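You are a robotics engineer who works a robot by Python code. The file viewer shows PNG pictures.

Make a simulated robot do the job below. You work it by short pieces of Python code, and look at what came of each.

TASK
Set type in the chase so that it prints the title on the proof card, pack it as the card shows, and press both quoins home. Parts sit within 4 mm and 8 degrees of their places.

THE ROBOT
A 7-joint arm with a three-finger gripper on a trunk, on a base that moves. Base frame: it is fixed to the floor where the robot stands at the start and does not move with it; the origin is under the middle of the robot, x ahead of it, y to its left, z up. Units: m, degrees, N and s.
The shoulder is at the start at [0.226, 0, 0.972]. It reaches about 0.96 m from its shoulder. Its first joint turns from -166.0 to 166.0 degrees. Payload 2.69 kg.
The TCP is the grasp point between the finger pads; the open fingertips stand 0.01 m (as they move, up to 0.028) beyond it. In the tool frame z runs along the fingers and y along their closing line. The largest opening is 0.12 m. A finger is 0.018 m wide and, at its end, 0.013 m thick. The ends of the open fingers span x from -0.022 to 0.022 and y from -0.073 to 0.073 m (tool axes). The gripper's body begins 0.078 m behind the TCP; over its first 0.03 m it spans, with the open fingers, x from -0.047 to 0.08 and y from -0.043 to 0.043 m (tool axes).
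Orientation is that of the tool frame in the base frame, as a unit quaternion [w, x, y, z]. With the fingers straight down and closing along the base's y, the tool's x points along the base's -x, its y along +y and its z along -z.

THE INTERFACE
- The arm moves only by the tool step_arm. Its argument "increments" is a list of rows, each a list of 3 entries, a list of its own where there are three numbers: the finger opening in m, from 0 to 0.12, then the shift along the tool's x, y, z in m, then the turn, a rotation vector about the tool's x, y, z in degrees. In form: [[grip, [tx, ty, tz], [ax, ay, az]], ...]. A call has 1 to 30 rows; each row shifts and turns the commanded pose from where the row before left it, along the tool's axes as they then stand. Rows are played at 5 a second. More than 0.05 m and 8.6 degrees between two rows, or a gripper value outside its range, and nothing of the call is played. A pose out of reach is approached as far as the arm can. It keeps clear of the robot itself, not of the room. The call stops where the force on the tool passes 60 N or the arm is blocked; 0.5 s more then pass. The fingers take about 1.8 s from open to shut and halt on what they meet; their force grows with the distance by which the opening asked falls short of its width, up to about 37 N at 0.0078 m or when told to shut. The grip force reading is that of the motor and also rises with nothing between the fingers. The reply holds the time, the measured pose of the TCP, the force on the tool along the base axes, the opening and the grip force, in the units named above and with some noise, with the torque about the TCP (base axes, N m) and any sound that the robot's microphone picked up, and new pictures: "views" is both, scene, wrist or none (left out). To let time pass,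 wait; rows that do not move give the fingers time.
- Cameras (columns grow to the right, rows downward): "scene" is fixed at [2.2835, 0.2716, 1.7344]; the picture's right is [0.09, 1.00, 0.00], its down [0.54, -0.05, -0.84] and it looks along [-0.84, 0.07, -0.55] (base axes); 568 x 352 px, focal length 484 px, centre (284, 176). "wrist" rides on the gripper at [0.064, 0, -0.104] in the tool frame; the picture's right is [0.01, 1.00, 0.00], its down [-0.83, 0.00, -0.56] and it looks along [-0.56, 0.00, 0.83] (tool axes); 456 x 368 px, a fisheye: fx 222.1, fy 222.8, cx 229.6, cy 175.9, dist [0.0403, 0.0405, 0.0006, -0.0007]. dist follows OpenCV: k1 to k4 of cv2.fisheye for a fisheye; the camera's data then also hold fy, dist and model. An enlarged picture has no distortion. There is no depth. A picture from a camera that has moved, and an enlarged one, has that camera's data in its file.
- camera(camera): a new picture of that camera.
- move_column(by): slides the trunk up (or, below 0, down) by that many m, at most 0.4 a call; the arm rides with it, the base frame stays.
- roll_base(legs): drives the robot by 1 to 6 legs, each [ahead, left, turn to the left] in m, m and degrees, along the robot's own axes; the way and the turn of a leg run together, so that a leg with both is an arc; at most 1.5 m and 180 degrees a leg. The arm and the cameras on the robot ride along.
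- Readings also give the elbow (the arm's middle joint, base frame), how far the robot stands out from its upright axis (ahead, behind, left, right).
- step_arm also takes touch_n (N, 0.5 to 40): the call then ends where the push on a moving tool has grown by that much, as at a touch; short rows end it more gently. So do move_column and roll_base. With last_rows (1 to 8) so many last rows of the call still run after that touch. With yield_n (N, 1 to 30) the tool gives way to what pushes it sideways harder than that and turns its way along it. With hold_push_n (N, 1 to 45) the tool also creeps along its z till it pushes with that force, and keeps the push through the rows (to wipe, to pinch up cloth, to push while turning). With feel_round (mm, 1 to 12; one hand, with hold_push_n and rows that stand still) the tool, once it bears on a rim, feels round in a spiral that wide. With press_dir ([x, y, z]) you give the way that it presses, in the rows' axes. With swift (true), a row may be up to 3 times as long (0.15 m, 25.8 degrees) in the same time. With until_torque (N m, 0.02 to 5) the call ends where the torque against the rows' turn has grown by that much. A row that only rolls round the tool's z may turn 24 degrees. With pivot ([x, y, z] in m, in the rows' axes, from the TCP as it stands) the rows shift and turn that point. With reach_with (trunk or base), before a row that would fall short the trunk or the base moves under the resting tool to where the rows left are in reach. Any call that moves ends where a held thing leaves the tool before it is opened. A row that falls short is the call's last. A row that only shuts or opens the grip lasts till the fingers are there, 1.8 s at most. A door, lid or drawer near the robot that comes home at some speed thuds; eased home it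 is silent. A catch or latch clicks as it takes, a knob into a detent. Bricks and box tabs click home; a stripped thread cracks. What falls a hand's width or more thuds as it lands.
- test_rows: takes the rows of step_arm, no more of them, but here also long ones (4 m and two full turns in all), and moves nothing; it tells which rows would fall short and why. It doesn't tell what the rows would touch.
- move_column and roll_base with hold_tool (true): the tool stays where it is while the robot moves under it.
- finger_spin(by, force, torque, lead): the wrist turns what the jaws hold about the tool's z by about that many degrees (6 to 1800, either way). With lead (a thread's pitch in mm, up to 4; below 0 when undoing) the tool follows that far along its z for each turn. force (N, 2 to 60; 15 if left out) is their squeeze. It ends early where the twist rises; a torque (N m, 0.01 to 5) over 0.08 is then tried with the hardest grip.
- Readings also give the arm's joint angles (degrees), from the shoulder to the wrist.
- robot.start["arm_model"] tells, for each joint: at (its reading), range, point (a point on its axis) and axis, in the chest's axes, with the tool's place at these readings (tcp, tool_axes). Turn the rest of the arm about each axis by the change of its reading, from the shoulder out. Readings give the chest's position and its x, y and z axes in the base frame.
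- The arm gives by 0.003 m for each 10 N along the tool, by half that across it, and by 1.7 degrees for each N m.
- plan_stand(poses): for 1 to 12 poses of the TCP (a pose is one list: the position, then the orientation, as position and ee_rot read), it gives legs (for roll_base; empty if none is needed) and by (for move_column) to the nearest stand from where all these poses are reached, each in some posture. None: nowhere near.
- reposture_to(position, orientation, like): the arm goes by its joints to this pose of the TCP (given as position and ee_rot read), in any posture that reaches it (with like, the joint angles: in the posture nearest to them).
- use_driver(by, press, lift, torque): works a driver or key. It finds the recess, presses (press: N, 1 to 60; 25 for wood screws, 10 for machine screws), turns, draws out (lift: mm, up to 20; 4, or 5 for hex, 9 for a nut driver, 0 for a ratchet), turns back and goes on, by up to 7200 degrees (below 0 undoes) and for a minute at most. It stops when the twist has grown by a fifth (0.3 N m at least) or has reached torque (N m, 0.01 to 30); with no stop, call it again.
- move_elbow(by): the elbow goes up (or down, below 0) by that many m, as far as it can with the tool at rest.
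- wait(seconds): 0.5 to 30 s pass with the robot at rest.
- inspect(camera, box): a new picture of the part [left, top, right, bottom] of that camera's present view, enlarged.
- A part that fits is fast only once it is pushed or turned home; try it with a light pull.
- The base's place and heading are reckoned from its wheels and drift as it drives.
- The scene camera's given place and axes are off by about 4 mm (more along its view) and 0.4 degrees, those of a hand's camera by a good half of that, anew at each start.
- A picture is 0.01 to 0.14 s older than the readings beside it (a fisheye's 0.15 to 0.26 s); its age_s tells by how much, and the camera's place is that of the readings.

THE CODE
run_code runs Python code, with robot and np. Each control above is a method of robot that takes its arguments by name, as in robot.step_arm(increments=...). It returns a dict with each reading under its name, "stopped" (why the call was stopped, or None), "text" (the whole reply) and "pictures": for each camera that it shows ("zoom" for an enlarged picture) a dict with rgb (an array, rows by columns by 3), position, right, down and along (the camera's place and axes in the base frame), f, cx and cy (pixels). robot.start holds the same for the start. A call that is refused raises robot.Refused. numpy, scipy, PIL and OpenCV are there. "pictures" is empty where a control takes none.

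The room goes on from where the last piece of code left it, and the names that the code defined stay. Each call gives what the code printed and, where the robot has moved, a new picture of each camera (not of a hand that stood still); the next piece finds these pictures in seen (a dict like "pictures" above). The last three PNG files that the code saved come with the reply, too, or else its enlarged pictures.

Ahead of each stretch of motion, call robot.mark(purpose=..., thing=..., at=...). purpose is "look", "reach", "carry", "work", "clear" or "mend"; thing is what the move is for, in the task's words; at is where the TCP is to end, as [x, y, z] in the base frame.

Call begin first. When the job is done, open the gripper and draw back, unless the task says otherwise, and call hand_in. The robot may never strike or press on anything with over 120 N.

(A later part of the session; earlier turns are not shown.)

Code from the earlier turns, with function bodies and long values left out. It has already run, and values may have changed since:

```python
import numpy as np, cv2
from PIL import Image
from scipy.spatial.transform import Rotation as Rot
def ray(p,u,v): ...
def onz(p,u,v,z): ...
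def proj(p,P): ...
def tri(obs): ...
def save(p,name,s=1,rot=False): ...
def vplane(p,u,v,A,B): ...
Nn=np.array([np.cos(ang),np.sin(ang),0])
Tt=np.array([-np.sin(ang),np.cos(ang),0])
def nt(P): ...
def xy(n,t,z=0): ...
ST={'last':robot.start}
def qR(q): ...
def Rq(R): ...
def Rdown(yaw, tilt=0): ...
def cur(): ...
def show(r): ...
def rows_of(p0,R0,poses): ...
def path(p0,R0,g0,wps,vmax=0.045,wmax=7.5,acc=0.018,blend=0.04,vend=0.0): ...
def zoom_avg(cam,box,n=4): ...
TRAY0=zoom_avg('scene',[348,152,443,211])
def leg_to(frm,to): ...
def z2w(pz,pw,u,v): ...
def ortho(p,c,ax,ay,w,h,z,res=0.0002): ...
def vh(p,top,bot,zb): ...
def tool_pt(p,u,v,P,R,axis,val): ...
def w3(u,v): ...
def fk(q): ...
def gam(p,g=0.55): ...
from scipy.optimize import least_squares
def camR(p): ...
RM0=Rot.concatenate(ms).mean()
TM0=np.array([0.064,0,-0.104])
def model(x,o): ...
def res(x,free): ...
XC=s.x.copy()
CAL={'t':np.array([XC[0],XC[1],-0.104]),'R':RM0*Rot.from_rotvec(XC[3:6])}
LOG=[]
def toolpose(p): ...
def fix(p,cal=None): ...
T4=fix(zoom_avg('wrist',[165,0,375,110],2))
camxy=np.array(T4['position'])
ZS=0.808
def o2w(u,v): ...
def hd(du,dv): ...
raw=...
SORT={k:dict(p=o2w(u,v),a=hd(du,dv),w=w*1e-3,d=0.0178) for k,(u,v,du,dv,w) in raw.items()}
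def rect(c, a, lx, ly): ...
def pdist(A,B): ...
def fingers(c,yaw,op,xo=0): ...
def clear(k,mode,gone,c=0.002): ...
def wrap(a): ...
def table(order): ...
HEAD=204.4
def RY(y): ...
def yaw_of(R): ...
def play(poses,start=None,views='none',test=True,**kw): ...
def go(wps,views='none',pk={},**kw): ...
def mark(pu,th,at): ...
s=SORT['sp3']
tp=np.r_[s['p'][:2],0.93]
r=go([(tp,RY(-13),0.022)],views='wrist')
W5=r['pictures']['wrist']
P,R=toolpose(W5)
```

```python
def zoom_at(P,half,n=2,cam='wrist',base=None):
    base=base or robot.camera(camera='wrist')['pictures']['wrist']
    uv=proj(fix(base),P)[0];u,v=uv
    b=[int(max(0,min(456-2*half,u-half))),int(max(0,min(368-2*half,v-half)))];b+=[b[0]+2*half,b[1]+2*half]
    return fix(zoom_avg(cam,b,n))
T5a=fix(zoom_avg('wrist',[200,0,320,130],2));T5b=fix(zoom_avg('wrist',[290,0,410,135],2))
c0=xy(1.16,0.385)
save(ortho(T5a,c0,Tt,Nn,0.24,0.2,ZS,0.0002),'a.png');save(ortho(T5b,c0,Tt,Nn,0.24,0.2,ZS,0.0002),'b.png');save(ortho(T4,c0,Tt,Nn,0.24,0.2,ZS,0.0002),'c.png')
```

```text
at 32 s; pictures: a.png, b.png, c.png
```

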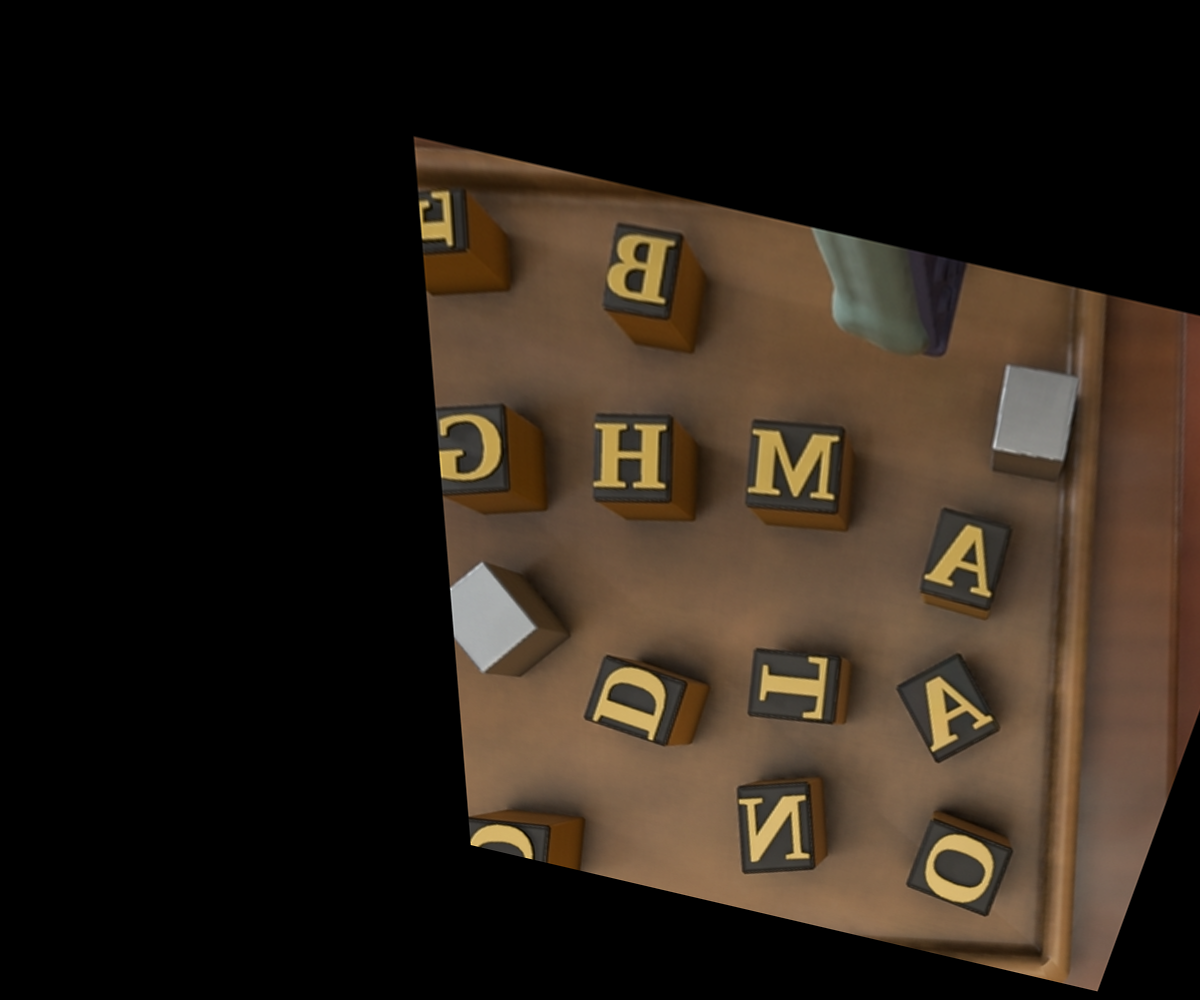

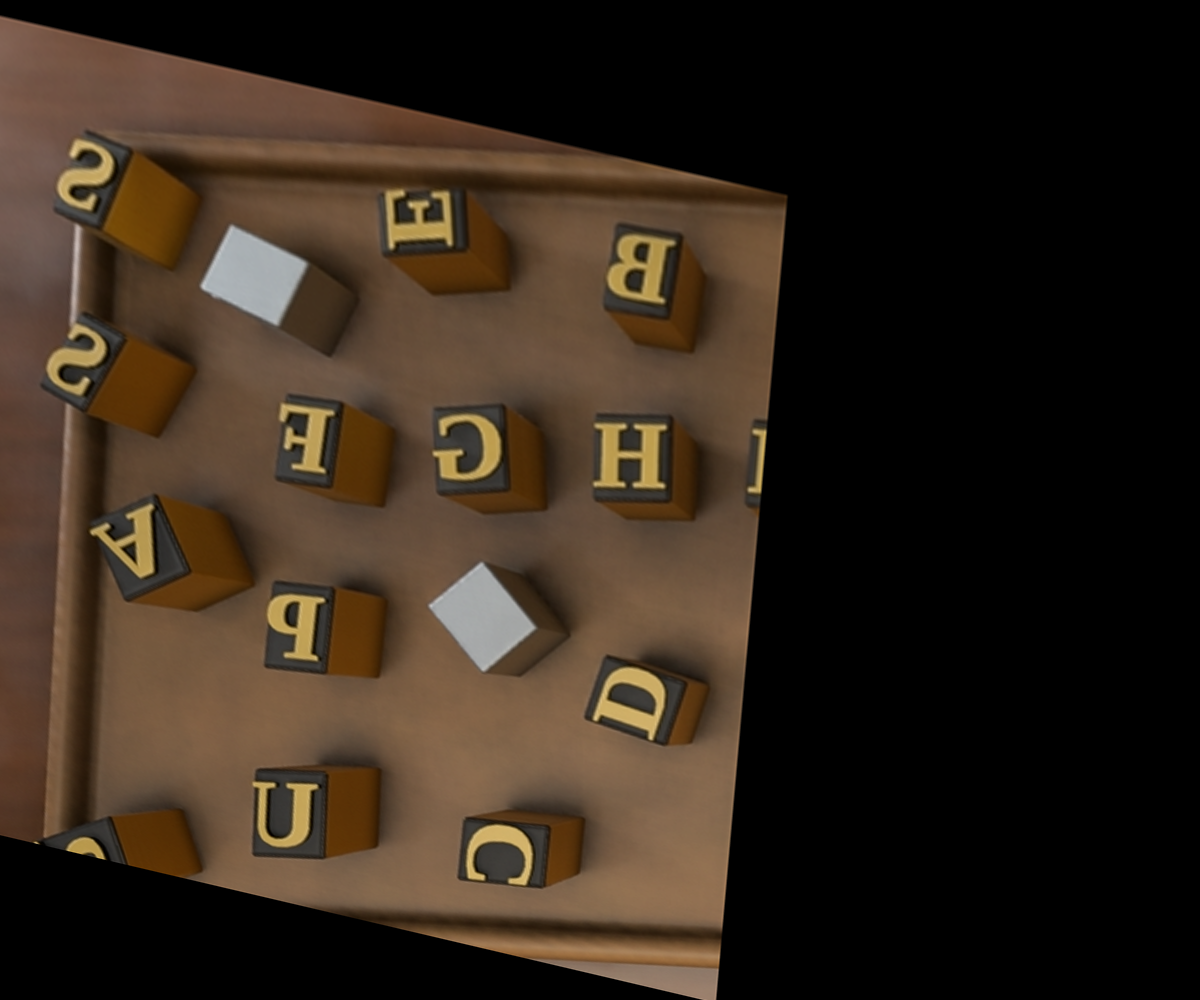

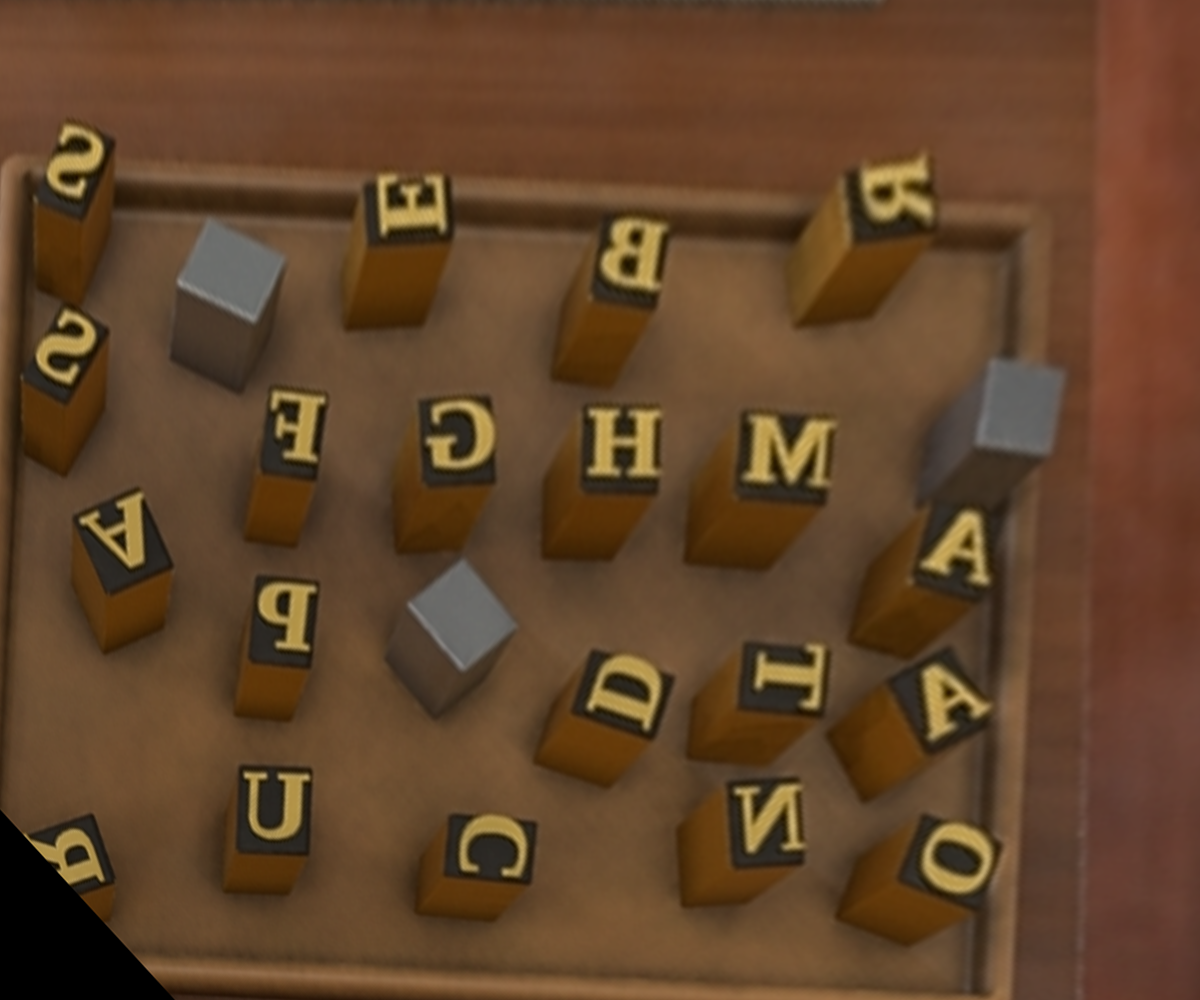

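```python
from scipy.ndimage import map_coordinates, gaussian_filter1d
from PIL import ImageDraw
def samp(p,P):
    uv=proj(p,P.reshape(-1,3));h,w=p['rgb'].shape[:2]
    out=np.stack([map_coordinates(p['rgb'][...,c].astype(np.float32),[uv[:,1]-.5,uv[:,0]-.5],order=1,mode='nearest') for c in range(3)],1)
    ok=(uv[:,0]>2)&(uv[:,0]<w-2)&(uv[:,1]>2)&(uv[:,1]<h-2)
    return out.reshape(*P.shape),ok.reshape(P.shape[:-1]),uv.reshape(*P.shape[:-1],2)
def U(a): return np.array([np.cos(np.radians(a)),np.sin(np.radians(a)),0.])
def edge_pts(p,A,B,nrm,kind,rng=0.0015,n=12,trim=0.1,thr=None):
    """edge points near segment A-B, searched along nrm (outward). returns pixels"""
    ss=np.arange(-rng-0.0008,rng+0.00081,0.00005);fr=np.linspace(trim,1-trim,n)
    e=(B-A)/np.linalg.norm(B-A)
    P=A+(B-A)*fr[:,None,None]+nrm*ss[None,:,None]
    c=0
    for o in (-0.0002,0,0.0002):
        c1,ok,uv1=samp(p,P+o*e);c=c+c1/3
        if o==0: uv=uv1;ok0=ok
    out=[]
    for i in range(n):
        if not ok0[i].all(): continue
        C=c[i];sm=C.sum(1)+20
        if kind=='ink':
            ch=(C[:,0]-C[:,2])/sm;gold=(C[:,1]>125)&(C[:,0]-C[:,2]>55)&(C[:,1]/(C[:,0]+1)>0.76)
            g=gaussian_filter1d(C[:,0],3,order=1)
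            good=np.roll(ch<0.11,9)&~np.roll(gold,-10)&~np.roll(gold,-5)&~gold&np.roll(ch>0.12,-10);g=g*good;t=0.8
        elif kind=='bright': g=-gaussian_filter1d(C[:,2],3,order=1);t=1.0
        elif kind=='dark': g=gaussian_filter1d(C.mean(1),3,order=1);t=0.5
        elif kind=='light': g=-gaussian_filter1d(C.mean(1),3,order=1);t=0.5
        else: g=np.linalg.norm(gaussian_filter1d(C,3,axis=0,order=1),axis=1);t=1.0
        g=g.copy();g[np.abs(ss)>rng]=0;j=int(np.argmax(g))
        if g[j]>(thr or t) and g[j-1]>0 and g[j+1]>0: out.append(uv[i,j])
    return np.array(out).reshape(-1,2)
def backz(p,uv,z):
    D=np.array(p['along'])+((uv[:,:1]-p['cx'])/p['f'])*np.array(p['right'])+((uv[:,1:]-p['cy'])/p['f'])*np.array(p['down'])
    o=np.array(p['position']);return o+D*((z-o[2])/D[:,2:])
def top_edges(p,s,z,kind,rng,edges=(0,1,2,3),**k):
    c=np.r_[s['p'][:2],z];out=[]
    for i in edges:
        n=U(s['a']+90*i);e=U(s['a']+90*i+90);h=(s['d'],s['w'])[i%2]/2;l=(s['w'],s['d'])[i%2]/2
        out.append((i,edge_pts(p,c+n*h-e*l,c+n*h+e*l,n,kind,rng,**k)))
    return out
def edge_res(p,E,x,y,a,w,d,z):
    return np.concatenate([(backz(p,uv,z)-[x,y,z])@U(a+90*i)-(d,w)[i%2]/2 for i,uv in E if len(uv)]+[np.zeros(0)])
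def fit_top(p,s,z,kind,rngs=(0.0025,0.001,0.0006),free=False,edges=(0,1,2,3),**k):
    s=dict(s)
    for rg in rngs:
        E=top_edges(p,s,z,kind,rg,edges,**k)
        x0=np.array([s['p'][0],s['p'][1],s['a'],s['w'],s['d']]);wd=(0.3 if free and rg<0.002 else 100)
        f=lambda x:np.r_[edge_res(p,E,*x,z)*1e3,(x[3:]-x0[3:])*1e3*wd,(x[:2]-x0[:2])*10,(x[2]-x0[2])*0.01]
        o=least_squares(f,x0,loss='soft_l1',f_scale=0.1,x_scale=[1e-3,1e-3,1,1e-3,1e-3]);x=o.x
        s.update(p=np.array([x[0],x[1],z]),a=x[2],w=x[3],d=x[4])
    rr=edge_res(p,E,*x,z)*1e3
    s['E']=E;s['n']=[len(uv) for _,uv in E];s['mad']=np.median(np.abs(rr)) if len(rr) else 9
    return s
def kind_of(k): return 'bright' if k.startswith('sp') else 'ink'
def oo(u,v,p):  # pixel in the ortho picture -> world
    return c0+(u-600)*0.0002*Tt+(v-500)*0.0002*Nn+[0,0,ZS]
init5={'S1':(94,180),'S2':(83,363),'sp1':(255,276),'E':(423,221),'B':(643,272),'sp3':(1035,412),'F':(309,442),'G':(471,449),'H':(634,458),'M':(796,467),'A2':(966,560),'A1':(141,548),'P':(299,628),'sp2':(483,617),'D':(636,700),'T':(794,686),'A3':(949,708),'U':(290,812),'C':(505,852),'N':(776,827),'O':(960,867)}
FITS={}
for k,s in SORT.items():
    f4=fit_top(T4,s,ZS,kind_of(k),free=True);FITS[k]=[(T4,f4)] if sum(f4['n'])>14 else []
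    line=k.ljust(4)+' T4 %s a%.1f w%.2f d%.2f %s %.2f'%(nt(f4['p'])[:2].round(4),f4['a'],f4['w']*1e3,f4['d']*1e3,f4['n'],f4['mad'])
    if k in init5:
        p=T5a if init5[k][0]>560 else T5b
        s5=dict(s,p=oo(*init5[k],p));f5=fit_top(p,s5,ZS,kind_of(k),free=True);FITS[k].append((p,f5))
        line+=' | T5 %s a%.1f w%.2f d%.2f %s %.2f'%(nt(f5['p'])[:2].round(4),f5['a'],f5['w']*1e3,f5['d']*1e3,f5['n'],f5['mad'])
    print(line)
```

```text
S1   T4 [1.0935 0.2802] a-178.6 w11.20 d17.80 [0, 0, 0, 0] 9.00 | T5 [1.0962 0.2837] a-178.0 w11.20 d17.80 [6, 0, 0, 0] 0.02
S2   T4 [1.13   0.2785] a177.6 w11.20 d17.80 [0, 0, 0, 0] 9.00 | T5 [1.1323 0.2817] a174.5 w11.20 d17.71 [3, 0, 5, 0] 0.03
sp1  T4 [1.1142 0.3113] a89.0 w14.63 d17.75 [12, 11, 12, 12] 0.19 | T5 [1.1151 0.3158] a88.5 w14.13 d17.36 [12, 12, 12, 12] 0.04
E    T4 [1.1019 0.3469] a114.4 w13.00 d17.80 [0, 0, 0, 0] 9.00 | T5 [1.1042 0.3498] a117.3 w13.00 d17.80 [0, 0, 12, 0] 0.10
B    T4 [1.1121 0.3907] a-165.4 w14.00 d17.80 [0, 0, 0, 0] 9.00 | T5 [1.1145 0.3937] a-165.4 w14.00 d17.80 [1, 6, 0, 0] 0.05
R1   T4 [1.1    0.4431] a-54.1 w14.80 d17.80 [0, 0, 0, 0] 9.00
sp3  T4 [1.1415 0.4691] a14.8 w15.35 d17.70 [12, 12, 5, 11] 0.09 | T5 [1.1426 0.4721] a14.8 w14.58 d17.09 [12, 12, 12, 12] 0.04
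F    T4 [1.1464 0.3235] a-161.3 w12.30 d17.80 [0, 0, 0, 0] 9.00 | T5 [1.1484 0.3272] a-164.5 w12.30 d17.80 [4, 5, 0, 0] 0.01
G    T4 [1.1481 0.3562] a-155.6 w15.00 d17.80 [0, 0, 0, 0] 9.00 | T5 [1.15   0.3593] a-152.8 w15.00 d17.80 [7, 6, 0, 0] 0.05
H    T4 [1.15  0.389] a-158.5 w15.50 d17.80 [0, 0, 0, 0] 9.00 | T5 [1.1517 0.3916] a-157.0 w15.50 d17.80 [5, 8, 0, 0] 0.03
M    T4 [1.1509 0.4221] a-158.5 w18.50 d17.80 [0, 0, 0, 0] 9.00 | T5 [1.1534 0.4239] a-160.5 w18.50 d17.80 [9, 8, 0, 0] 0.00
A2   T4 [1.1702 0.4564] a-167.1 w14.80 d17.80 [0, 0, 0, 0] 9.00 | T5 [1.1718 0.4582] a-170.3 w14.75 d17.80 [7, 3, 0, 1] 0.01
A1   T4 [1.1681 0.2897] a46.1 w14.80 d17.80 [0, 0, 0, 0] 9.00 | T5 [1.1696 0.2933] a48.6 w14.80 d17.80 [0, 0, 9, 7] 0.04
P    T4 [1.184  0.3219] a-158.5 w12.80 d17.80 [0, 0, 0, 0] 9.00 | T5 [1.1855 0.325 ] a-161.7 w12.80 d17.67 [9, 6, 1, 0] 0.02
sp2  T4 [1.1831 0.3575] a64.0 w14.49 d17.56 [12, 12, 12, 12] 0.14 | T5 [1.1834 0.3615] a64.0 w13.93 d17.26 [12, 12, 12, 12] 0.01
D    T4 [1.1985 0.3895] a99.9 w14.20 d17.80 [0, 0, 0, 0] 9.00 | T5 [1.2001 0.3922] a95.7 w13.80 d17.80 [0, 4, 12, 8] 0.01
T    T4 [1.1957 0.4219] a112.7 w14.00 d17.80 [0, 0, 0, 0] 9.00 | T5 [1.1972 0.424 ] a108.9 w13.84 d17.80 [0, 5, 12, 7] 0.00
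A3   T4 [1.1995 0.4535] a-122.1 w14.80 d17.80 [0, 0, 0, 0] 9.00 | T5 [1.2016 0.4547] a-127.1 w14.78 d17.67 [1, 9, 3, 3] 0.01
R2   T4 [1.2316 0.2778] a136.1 w14.80 d17.80 [0, 0, 0, 0] 9.00
U    T4 [1.2224 0.32  ] a-155.6 w14.80 d17.80 [0, 0, 0, 0] 9.00 | T5 [1.2228 0.3231] a-157.7 w14.80 d17.69 [2, 4, 7, 0] 0.00
C    T4 [1.2297 0.3633] a-68.5 w13.50 d17.80 [0, 0, 0, 0] 9.00 | T5 [1.2306 0.3659] a-71.4 w12.75 d17.80 [12, 2, 0, 1] 0.01
N    T4 [1.2238 0.4183] a-155.6 w14.80 d17.80 [0, 0, 0, 0] 9.00 | T5 [1.2256 0.4203] a-151.9 w14.80 d17.70 [10, 11, 11, 0] 0.00
O    T4 [1.2316 0.4552] a-177.3 w14.80 d17.80 [0, 0, 0, 0] 9.00 | T5 [1.2315 0.4561] a-176.7 w14.80 d17.80 [0, 6, 5, 0] 0.02
at 32 s; pictures: none, as the robot has not moved
```

```python
np.set_printoptions(linewidth=220,suppress=True)
for k,vi in (('T',1),('A2',1),('E',1),('T',0)):
    p,f=FITS[k][vi] if len(FITS[k])>1 else ((T4,SORT[k]) if vi==0 else FITS[k][0])
    for i in (0,1,2,3):
        n=U(f['a']+90*i);h=(f['d'],f['w'])[i%2]/2;e=U(f['a']+90*i+90)
        P=np.r_[f['p'][:2],ZS]+e*(-0.005)+n*(h+np.arange(-0.0015,0.0016,0.0003))[:,None]
        print(k,vi,i,' '.join('%d,%d,%d'%tuple(c) for c in samp(p,P)[0]))
```

```text
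T 1 0 58,55,50 49,46,40 45,40,33 46,37,27 52,35,19 77,51,27 96,63,33 95,60,27 92,59,26 88,56,26 77,50,22
T 1 1 201,170,97 199,170,102 147,124,72 70,56,26 44,35,20 51,42,32 52,40,31 53,40,30 53,42,31 56,44,34 59,48,36
T 1 2 66,62,58 63,61,57 59,56,52 56,52,47 66,56,48 93,76,61 119,95,73 122,94,69 122,94,68 123,94,68 121,93,67
T 1 3 68,64,60 65,61,56 52,48,43 47,42,37 56,47,39 78,64,51 105,86,69 109,86,68 111,87,68 112,89,69 114,90,69
A2 1 0 59,55,51 54,51,45 42,39,34 42,38,32 42,36,30 46,39,31 51,41,32 54,43,33 57,46,35 62,49,38 65,52,40
A2 1 1 61,58,55 60,57,54 57,54,51 57,52,47 62,54,46 74,62,51 93,77,63 93,75,60 92,74,58 93,74,58 94,74,58
A2 1 2 63,60,56 61,58,53 50,47,41 60,52,43 61,45,28 87,62,35 98,67,33 100,67,30 98,66,30 92,62,28 85,58,29
A2 1 3 125,104,56 96,79,43 61,48,22 40,30,12 38,28,15 47,36,25 56,44,32 58,45,33 58,45,33 60,48,36 64,50,39
E 1 0 47,44,39 40,36,30 36,28,20 37,25,12 43,25,7 61,36,13 74,43,14 81,45,12 82,46,10 82,45,8 82,45,8
E 1 1 164,142,91 149,129,84 114,95,60 85,68,39 60,44,22 52,36,16 48,32,14 47,30,12 46,28,10 47,29,11 48,30,11
E 1 2 134,116,77 87,74,48 76,66,49 73,65,54 71,61,52 76,62,51 83,66,51 89,68,51 94,70,51 95,71,50 97,72,50
E 1 3 54,50,41 52,48,41 47,43,37 46,38,31 46,35,24 52,35,18 64,41,17 79,50,19 84,50,16 86,50,12 87,50,10
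T 0 0 94,75,41 74,56,27 65,47,22 68,50,26 76,58,36 84,65,45 87,68,48 88,68,48 86,66,46 85,64,44 84,63,43
T 0 1 114,95,56 141,121,79 156,134,92 150,128,87 137,114,76 124,100,64 113,88,54 105,80,49 100,76,47 97,73,47 97,72,48
T 0 2 51,42,30 51,40,27 56,42,27 67,49,30 79,58,35 91,68,41 97,71,42 100,72,42 102,73,42 104,74,42 104,74,44
T 0 3 48,40,32 48,37,27 48,35,21 53,36,18 61,39,17 72,45,19 82,51,20 88,54,19 92,55,17 93,55,14 93,55,12
at 32 s; pictures: none, as the robot has not moved
```

```python
def edge_pts(p,A,B,nrm,kind,rng=0.0015,n=14,trim=0.08,thr=None):
    ss=np.arange(-rng-0.001,rng+0.00121,0.00005);fr=np.linspace(trim,1-trim,n)
    e=(B-A)/np.linalg.norm(B-A)
    P=A+(B-A)*fr[:,None,None]+nrm*ss[None,:,None]
    c=0
    for o in (-0.0002,0,0.0002):
        c1,ok,uv1=samp(p,P+o*e);c=c+c1/3
        if o==0: uv=uv1;ok0=ok
    out=[]
    for i in range(n):
        if not ok0[i].all(): continue
        C=c[i]
        if kind=='ink':
            gold=(C[:,1]>95)&(C[:,0]-C[:,2]>38)&((C[:,1]-C[:,2])/(C[:,0]-C[:,2]+1e-3)>0.6)&(C[:,1]/(C[:,0]+1)>0.78)
            bad=np.convolve(gold,np.ones(29),'same')>0
            ch=(C[:,0]-C[:,2])/(C.sum(1)+20)
            g=gaussian_filter1d(C[:,0],3,order=1)*(~bad)*(np.roll(ch,-12)>0.09)*(np.roll(C[:,0],8)<95);t=0.9
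        elif kind=='bright': g=-gaussian_filter1d(C[:,2],3,order=1);t=1.0
        elif kind=='dark': g=gaussian_filter1d(C.mean(1),3,order=1);t=0.5
        elif kind=='light': g=-gaussian_filter1d(C.mean(1),3,order=1);t=0.5
        else: g=np.linalg.norm(gaussian_filter1d(C,3,axis=0,order=1),axis=1);t=1.0
        g=g.copy();g[np.abs(ss)>rng]=0;j=int(np.argmax(g))
        if g[j]>(thr or t) and g[j-1]>0 and g[j+1]>0: out.append(uv[i,j])
    return np.array(out).reshape(-1,2)
def draw(p,items,z,c,w,h,res=0.0001,ax=None,ay=None,g=0.75):
    ax=Tt if ax is None else ax;ay=Nn if ay is None else ay
    im=Image.fromarray((255*(ortho(p,c,ax,ay,w,h,z,res)/255.)**g).astype(np.uint8));d=ImageDraw.Draw(im)
    f=lambda P:(((np.r_[P[:2],0]-np.r_[c[:2],0])@ax+w/2)/res-.5,((np.r_[P[:2],0]-np.r_[c[:2],0])@ay+h/2)/res-.5)
    for s in items:
        if isinstance(s,dict):
            q=[f(P) for P in rect(s['p'],s['a'],s['d'],s['w'])];d.line(q+q[:1],fill=(0,255,0),width=1)
            d.line([f(s['p']+U(s['a'])*s['d']*0.42),f(s['p']+U(s['a'])*s['d']*0.6)],fill=(255,0,0),width=2)
        else:
            q=[f(P) for P in s];d.line(q+q[:1],fill=(0,200,255),width=1)
    return np.array(im)
F5={}
for k,s in SORT.items():
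    if k in init5:
        p=T5a if init5[k][0]>560 else T5b
        s5=dict(s,p=oo(*init5[k],p),w=s['w']*0.97,d=0.0173);f5=fit_top(p,s5,ZS,kind_of(k),rngs=(0.0012,0.0008,0.0005),free=True);F5[k]=(p,f5)
        print(k.ljust(4),' T5 %s a%.1f w%.2f d%.2f %s %.2f'%(nt(f5['p'])[:2].round(4),f5['a'],f5['w']*1e3,f5['d']*1e3,f5['n'],f5['mad']))
im=np.maximum(draw(T5a,[f for p,f in F5.values()],ZS,c0,0.22,0.18,0.00016),draw(T5b,[f for p,f in F5.values()],ZS,c0,0.22,0.18,0.00016));save(im,'a.png')
FT=fix(zoom_avg('wrist',[188,106,288,206],3));save(gam(FT),'b.png',2.5)
P,R=toolpose(FT['raw'])
```

```text
S1    T5 [1.0961 0.2836] a-177.4 w10.96 d17.83 [14, 2, 11, 14] 0.05
S2    T5 [1.1323 0.2818] a174.8 w10.91 d17.74 [8, 1, 13, 14] 0.04
sp1   T5 [1.1151 0.3158] a88.6 w14.13 d17.35 [14, 14, 14, 14] 0.04
E     T5 [1.1046 0.3498] a117.9 w12.82 d17.71 [14, 4, 14, 14] 0.05
B     T5 [1.1144 0.3936] a-165.0 w13.78 d17.79 [14, 11, 14, 14] 0.05
sp3   T5 [1.1426 0.4721] a14.9 w14.56 d17.09 [14, 14, 14, 14] 0.05
F     T5 [1.1483 0.3269] a-163.6 w11.83 d17.76 [14, 10, 14, 14] 0.05
G     T5 [1.15   0.3593] a-152.2 w14.89 d17.78 [14, 13, 14, 14] 0.05
H     T5 [1.1517 0.3917] a-156.7 w15.76 d17.75 [14, 12, 14, 14] 0.04
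M     T5 [1.1534 0.4241] a-160.2 w18.72 d17.77 [14, 12, 14, 14] 0.05
A2    T5 [1.1718 0.4583] a-171.0 w14.92 d17.82 [10, 13, 14, 14] 0.05
A1    T5 [1.1696 0.2932] a48.6 w14.73 d17.76 [14, 14, 10, 8] 0.01
P     T5 [1.1855 0.325 ] a-161.7 w12.79 d17.68 [14, 9, 14, 14] 0.04
sp2   T5 [1.1834 0.3615] a64.0 w13.93 d17.25 [14, 14, 14, 14] 0.01
D     T5 [1.2001 0.3922] a95.7 w13.83 d17.68 [14, 11, 14, 12] 0.00
T     T5 [1.1972 0.424 ] a108.9 w13.86 d17.72 [14, 10, 14, 14] 0.01
A3    T5 [1.2016 0.4547] a-127.2 w14.84 d17.68 [14, 12, 14, 7] 0.00
U     T5 [1.2227 0.3231] a-157.9 w14.71 d17.78 [12, 13, 14, 14] 0.00
C     T5 [1.2306 0.3659] a-71.3 w12.80 d17.67 [14, 8, 14, 14] 0.04
N     T5 [1.2256 0.4202] a-151.9 w14.75 d17.73 [14, 13, 14, 14] 0.00
O     T5 [1.2323 0.4574] a-176.7 w14.36 d17.37 [10, 0, 9, 0] 0.01
at 32 s; pictures: a.png, b.png
```

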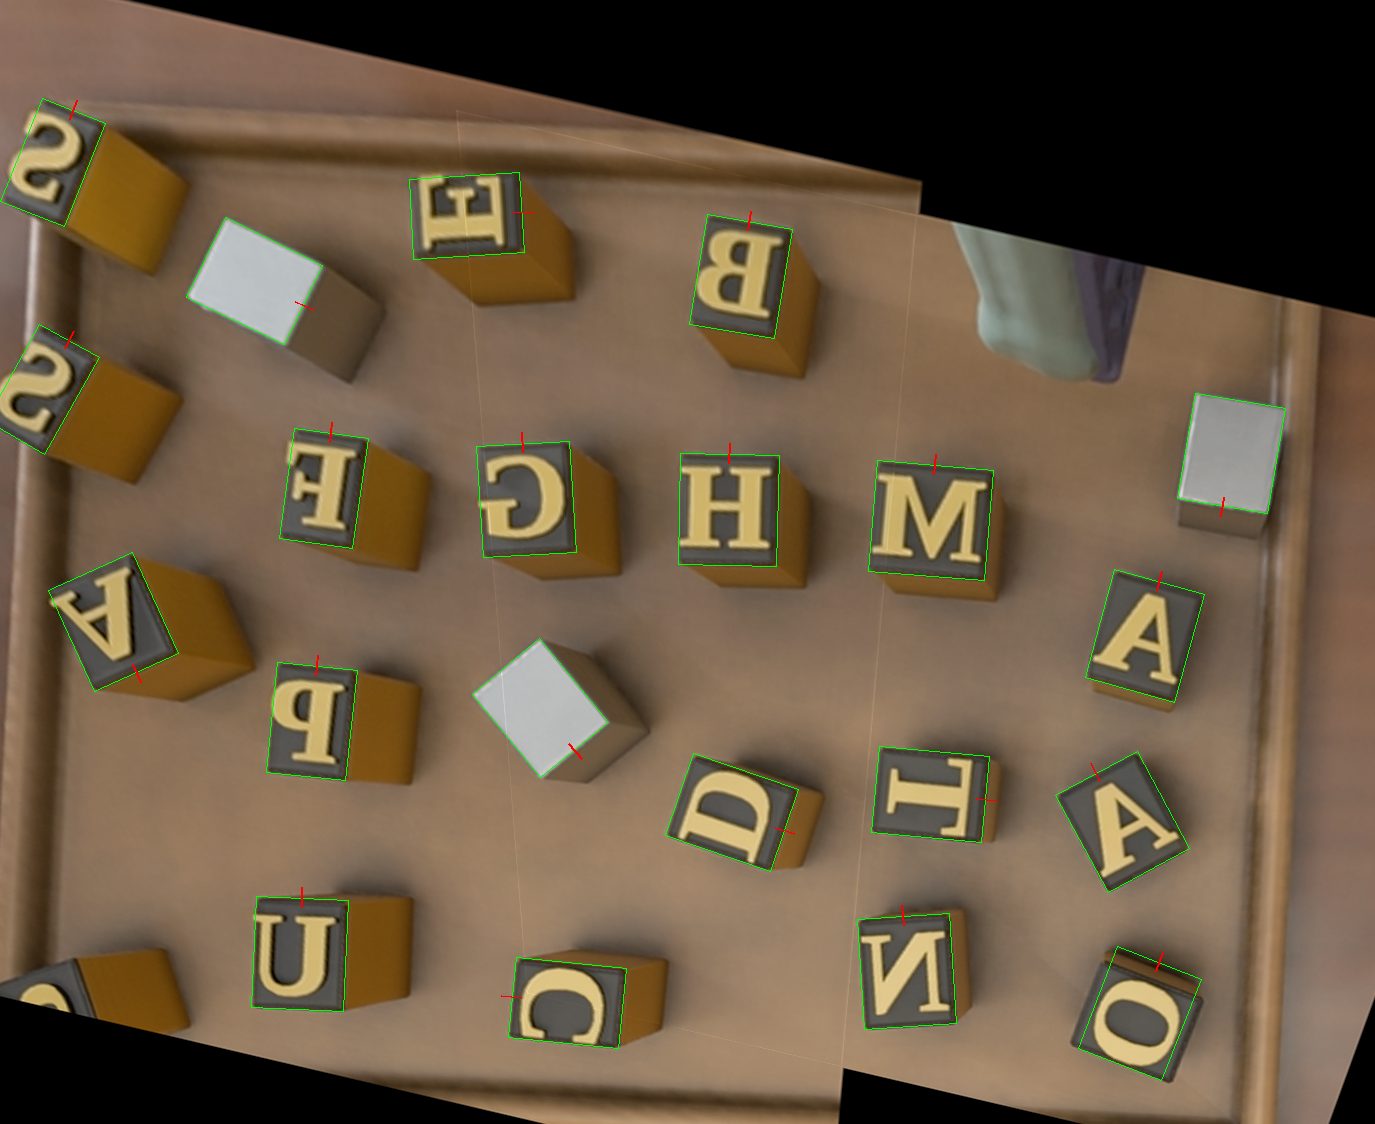

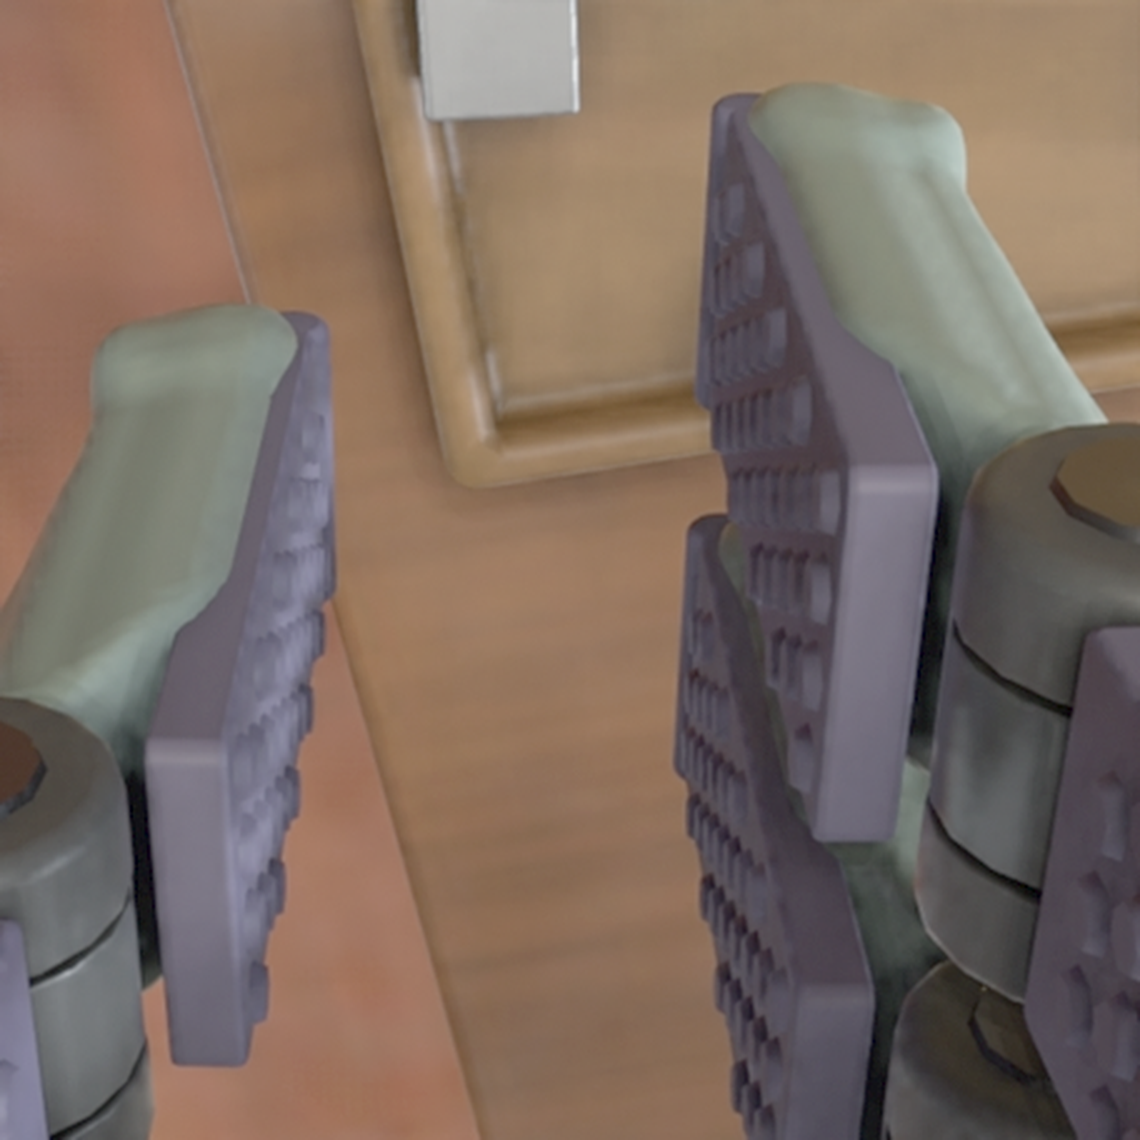

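```python
for (u,v),x in [((714,98),.0217),((700,408),.004),((691,518),-.004),((678,778),-.0217),((327,316),.0088),((335,598),-.0088)]:
    print(tool_pt(FT,u/2.5,v/2.5,P,R,0,x).round(4))
for (u,v),x in [((963,125),.0217),((97,355),.0088)]: print('back',tool_pt(FT,u/2.5,v/2.5,P,R,0,x).round(4))
s5=dict(SORT['O'],p=oo(960,867,T5a),a=-176.7+90-2,w=.0148,d=.0177);f5=fit_top(T5a,s5,ZS,'ink',rngs=(0.0012,0.0008,0.0005),free=True);F5['O']=(T5a,f5);print(f5['a'],f5['w'],f5['d'],f5['n'])
ZS=0.8045;cam5=np.array(T5a['position'])
WID=dict(S=11,E=13,B=14,R=15,F=12,G=15,H=16,M=19,A=15,P=13,D=14,T=14,U=15,C=13,N=15,O=15,s=15)
for k in SORT:
    if k in F5:
        f=F5[k][1];Pn=cam5+(f['p']-cam5)*(cam5[2]-ZS)/(cam5[2]-0.808);SORT[k].update(p=Pn,a=f['a'])
    else:
        Pn=camxy+(SORT[k]['p']-camxy)*(camxy[2]-ZS)/(camxy[2]-0.808)+0.0025*Nn+0.001*Tt;SORT[k].update(p=Pn)
    SORT[k].update(w=WID[k[0]]*1e-3,d=0.018)
def clear(k,mode,gone,c=0.002,xo=0):
    s=SORT[k];yaw=s['a']-90+90*mode
    op=(s['d'] if mode%2==0 else s['w'])+2*c
    return min((pdist(F,rect(o['p'],o['a'],o['d'],o['w'])),j) for F in fingers(s['p'],yaw,op,xo) for j,o in SORT.items() if j!=k and j not in gone)
def bestx(k,m,gone):
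    face=(SORT[k]['w'] if m%2==0 else SORT[k]['d']);mx=max(0,min(0.0025,face/2-0.004-0.0025))
    return max((min(clear(k,m,gone,xo=x)[0],0.006)-abs(x)*0.05,x,clear(k,m,gone,xo=x)[1]) for x in (0,-mx/2,mx/2,-mx,mx))
def table(order,gone=[]):
    gone=list(gone)
    for k in order:
        print(k.ljust(4),nt(SORT[k]['p']).round(3)[:2],' | '.join('m%d yaw%5.0f %5.1f x%4.1f %-3s'%(m,wrap(SORT[k]['a']-90+90*m-204.4),1e3*b[0],1e3*b[1],b[2]) for m in range(4) for b in [bestx(k,m,gone)]));gone.append(k)
table(['sp3','C','A2','N','T','O','S2','sp1','D','A3','sp2','S1','E','R2','R1','A1']);print()
table(['A1','T','N','O','S1','sp1'],['sp3','C']);print();table(['T','N'],['sp3','C','A2']);print();table(['A3','N'],['sp3','C','O'])
```

```text
[0.0217 0.0108 0.0272]
[0.004  0.0109 0.0257]
[-0.004   0.0109  0.0273]
[-0.0217  0.0109  0.0256]
[ 0.0088 -0.0108  0.0276]
[-0.0088 -0.0107  0.0258]
back [0.0217 0.0236 0.0228]
back [ 0.0088 -0.0233  0.0219]
-86.71488633456946 0.01476427334107192 0.017707771500629892 [14, 10, 14, 14]
sp3  [1.142 0.472] m0 yaw   80  -2.1 x 0.0 A2  | m1 yaw  170   6.0 x 0.0 A2  | m2 yaw -100  -1.4 x-1.0 A2  | m3 yaw  -10   2.2 x-2.5 A2 
C    [1.231 0.364] m0 yaw   -6   6.0 x 0.0 U   | m1 yaw   84   6.0 x 0.0 D   | m2 yaw  174   4.0 x 0.0 D   | m3 yaw  -96   5.4 x 2.5 D  
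A2   [1.171 0.458] m0 yaw -105  -5.6 x 0.0 A3  | m1 yaw  -15   4.8 x-1.2 T   | m2 yaw   75  -3.0 x 1.0 A3  | m3 yaw  165   3.3 x 2.5 A3 
N    [1.226 0.42 ] m0 yaw  -86  -3.9 x 0.0 T   | m1 yaw    4  -1.9 x 2.5 D   | m2 yaw   94  -3.0 x-1.0 T   | m3 yaw -176   0.5 x-2.5 T  
T    [1.197 0.423] m0 yaw  175  -2.5 x 0.0 D   | m1 yaw  -95   5.9 x 2.5 A3  | m2 yaw   -5  -3.7 x 0.0 A3  | m3 yaw   85   2.4 x 1.2 D  
O    [1.234 0.457] m0 yaw  -21  -3.0 x 1.0 A3  | m1 yaw   69   0.8 x 2.5 A3  | m2 yaw  159   6.0 x 0.0 A3  | m3 yaw -111  -4.7 x 0.0 A3 
S2   [1.131 0.279] m0 yaw -120  -0.8 x 0.0 S1  | m1 yaw  -30   3.6 x 2.5 S1  | m2 yaw   60  -1.7 x 0.0 A1  | m3 yaw  150   0.9 x 1.2 sp1
sp1  [1.114 0.314] m0 yaw  154  -5.7 x 0.0 E   | m1 yaw -116  -2.1 x 2.5 E   | m2 yaw  -26   6.0 x 0.5 E   | m3 yaw   64  -3.3 x-2.5 F  
D    [1.2   0.391] m0 yaw  161  -0.7 x 0.0 sp2 | m1 yaw -109   3.7 x-2.5 sp2 | m2 yaw  -19  -0.7 x 0.0 sp2 | m3 yaw   71   6.0 x 0.0 sp2
A3   [1.202 0.455] m0 yaw  -62   6.0 x 0.0 M   | m1 yaw   28   6.0 x 0.0 M   | m2 yaw  118   6.0 x 0.0 M   | m3 yaw -152   6.0 x 0.0 M  
sp2  [1.183 0.36 ] m0 yaw  130   0.9 x-1.0 G   | m1 yaw -140  -3.8 x-2.5 G   | m2 yaw  -50  -6.8 x 1.0 G   | m3 yaw   40   0.3 x 2.5 P  
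S1   [1.094 0.281] m0 yaw -112   6.0 x 0.0 E   | m1 yaw  -22   6.0 x 0.0 F   | m2 yaw   68   6.0 x 0.0 F   | m3 yaw  158   6.0 x 0.0 F  
E    [1.103 0.348] m0 yaw -176   6.0 x 0.0 B   | m1 yaw  -86   6.0 x 0.0 F   | m2 yaw    4   6.0 x 0.0 F   | m3 yaw   94   6.0 x 0.0 F  
R2   [1.233 0.279] m0 yaw -158   6.0 x 0.0 U   | m1 yaw  -68   6.0 x 0.0 U   | m2 yaw   22   6.0 x 0.0 U   | m3 yaw  112   6.0 x 0.0 U  
R1   [1.099 0.446] m0 yaw   12   6.0 x 0.0 M   | m1 yaw  102   6.0 x 0.0 M   | m2 yaw -168   6.0 x 0.0 B   | m3 yaw  -78   6.0 x 0.0 M  
A1   [1.169 0.291] m0 yaw  114  -3.0 x-1.0 P   | m1 yaw -156  -2.1 x 2.5 P   | m2 yaw  -66   6.0 x 0.0 P   | m3 yaw   24   6.0 x 0.0 F  

A1   [1.169 0.291] m0 yaw  114  -3.0 x-1.0 P   | m1 yaw -156  -2.1 x 2.5 P   | m2 yaw  -66   6.0 x 0.0 S2  | m3 yaw   24   6.0 x 0.0 F  
T    [1.197 0.423] m0 yaw  175  -2.5 x 0.0 D   | m1 yaw  -95  -3.1 x 0.0 N   | m2 yaw   -5  -3.7 x 0.0 A3  | m3 yaw   85  -1.6 x 0.0 N  
N    [1.226 0.42 ] m0 yaw  -86  -2.3 x-1.0 D   | m1 yaw    4  -1.9 x 2.5 D   | m2 yaw   94   4.3 x-1.0 O   | m3 yaw -176   2.8 x 0.0 O  
O    [1.234 0.457] m0 yaw  -21  -3.0 x 1.0 A3  | m1 yaw   69   0.8 x 2.5 A3  | m2 yaw  159   6.0 x 0.0 A3  | m3 yaw -111  -4.7 x 0.0 A3 
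S1   [1.094 0.281] m0 yaw -112   1.2 x 0.0 S2  | m1 yaw  -22   6.0 x 0.0 sp1 | m2 yaw   68   1.2 x 0.0 S2  | m3 yaw  158   5.6 x 2.5 S2 
sp1  [1.114 0.314] m0 yaw  154  -5.7 x 0.0 E   | m1 yaw -116  -2.1 x 2.5 E   | m2 yaw  -26   0.7 x-1.0 S2  | m3 yaw   64  -3.3 x-2.5 F  

T    [1.197 0.423] m0 yaw  175  -2.5 x 0.0 D   | m1 yaw  -95  -3.1 x 0.0 N   | m2 yaw   -5  -3.7 x 0.0 A3  | m3 yaw   85  -1.6 x 0.0 N  
N    [1.226 0.42 ] m0 yaw  -86  -2.3 x-1.0 D   | m1 yaw    4  -1.9 x 2.5 D   | m2 yaw   94   4.3 x-1.0 O   | m3 yaw -176   2.8 x 0.0 O  

A3   [1.202 0.455] m0 yaw  -62 -10.8 x 0.0 A2  | m1 yaw   28  -7.2 x 2.5 T   | m2 yaw  118  -1.8 x-1.0 A2  | m3 yaw -152  -6.4 x-2.5 A2 
N    [1.226 0.42 ] m0 yaw  -86  -3.9 x 0.0 T   | m1 yaw    4  -1.9 x 2.5 D   | m2 yaw   94  -3.0 x-1.0 T   | m3 yaw -176   0.5 x-2.5 T
at 32 s; pictures: none, as the robot has not moved
```

```python
TIP=0.0272
def snap():
    p=robot.camera(camera='wrist')['pictures']['wrist'];ST['pic']=p;return p
def cur():
    return toolpose(snap())
def play(poses,start=None,views='none',test=True,quiet=False,**kw):
    p0,R0=start or cur();rows=rows_of(p0,R0,poses)
    if test and len(rows)<=30:
        t=robot.test_rows(increments=rows)['text']
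        if not t.startswith('every'): raise RuntimeError(t)
    n=int(np.ceil(len(rows)/30));m=int(np.ceil(len(rows)/n))
    for i in range(0,len(rows),m):
        r=robot.step_arm(increments=rows[i:i+m],views=views,**kw);ST['last']=r
        if r['stopped']: break
    ST['g']=poses[-1][2];P,R=cur();LOG.append(({k:v for k,v in r.items() if k!='pictures'},{k:v for k,v in ST['pic'].items() if k!='rgb'}))
    extra=[l for l in r['text'].split('\n') if any(w in l for w in ('sound','mean','touch','heard','click','thud'))]
    print('t%.1f'%r['time_s'],'stop',r['stopped'],'ntz',nt(P).round(4),'yaw %.2f'%yaw_of(R),'F',r['wrist_force'],'open',r['opening'],'gf',r['grasp_force'],extra)
    print('    err',(nt(P-poses[-1][0])*1e3).round(1),(R*poses[-1][1].inv()).as_rotvec(degrees=True).round(2),'cam-read',(nt(P-r['position'])*1e3).round(1),'q',r['joint angles'],'elb',nt(r['elbow']).round(2),'rows',len(rows))
    return r
def go(wps,views='none',pk={},**kw):
    p0,R0=cur();return play(path(p0,R0,ST['g'],wps,**pk),start=(p0,R0),views=views,**kw)
def grasp_pose(s,mode,xo,ztip):
    R=Rdown(s['a']-90+90*mode);return np.r_[s['p'][:2],ztip+TIP]+R.apply([xo,0,0]),R
def zoom_at(P,half,n=2):
    u,v=proj(fix(snap()),P)[0]
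    b=[int(max(0,min(456-2*half,u-half))),int(max(0,min(368-2*half,v-half)))];b+=[b[0]+2*half,b[1]+2*half]
    return fix(zoom_avg('wrist',b,n))
s=SORT['sp3'];P,R=grasp_pose(s,3,-0.0025,ZS+0.016)
mark('reach','space',P-[0,0,0.021])
r=go([(P,R,0.0185)])
Z=zoom_at(s['p'],50);f=fit_top(Z,s,ZS,'bright',free=True);print(nt(f['p']),nt(s['p']),f['a'],f['w'],f['d'],f['n'],f['mad'])
save(Z,'a.png',2,True);save(draw(Z,[f]+fingers(s['p'],s['a']+180,0.0185,-0.0025),ZS,s['p'],0.08,0.08),'b.png')
```

```text
t33.3 stop None ntz [1.1377 0.4713 0.8475] yaw -9.35 F [0.0, -0.2, -0.9] open 0.0181 gf 0.2 []
    err [-1.4 -1.5 -0.2] [-0.44  0.14  0.18] cam-read [-0.5  1.  -0.1] q [-5.4, 98.5, 82.6, 87.9, -98.0, -97.8, -75.9] elb [1.2  0.12 1.03] rows 5
[1.14112996 0.47029283 0.8045    ] [1.14164996 0.4723148  0.8045    ] 14.461334325398733 0.014563859797519325 0.017169842354226254 [14, 12, 14, 14] 0.022882871849908785
at 33 s; pictures: scene, wrist, a.png, b.png
```

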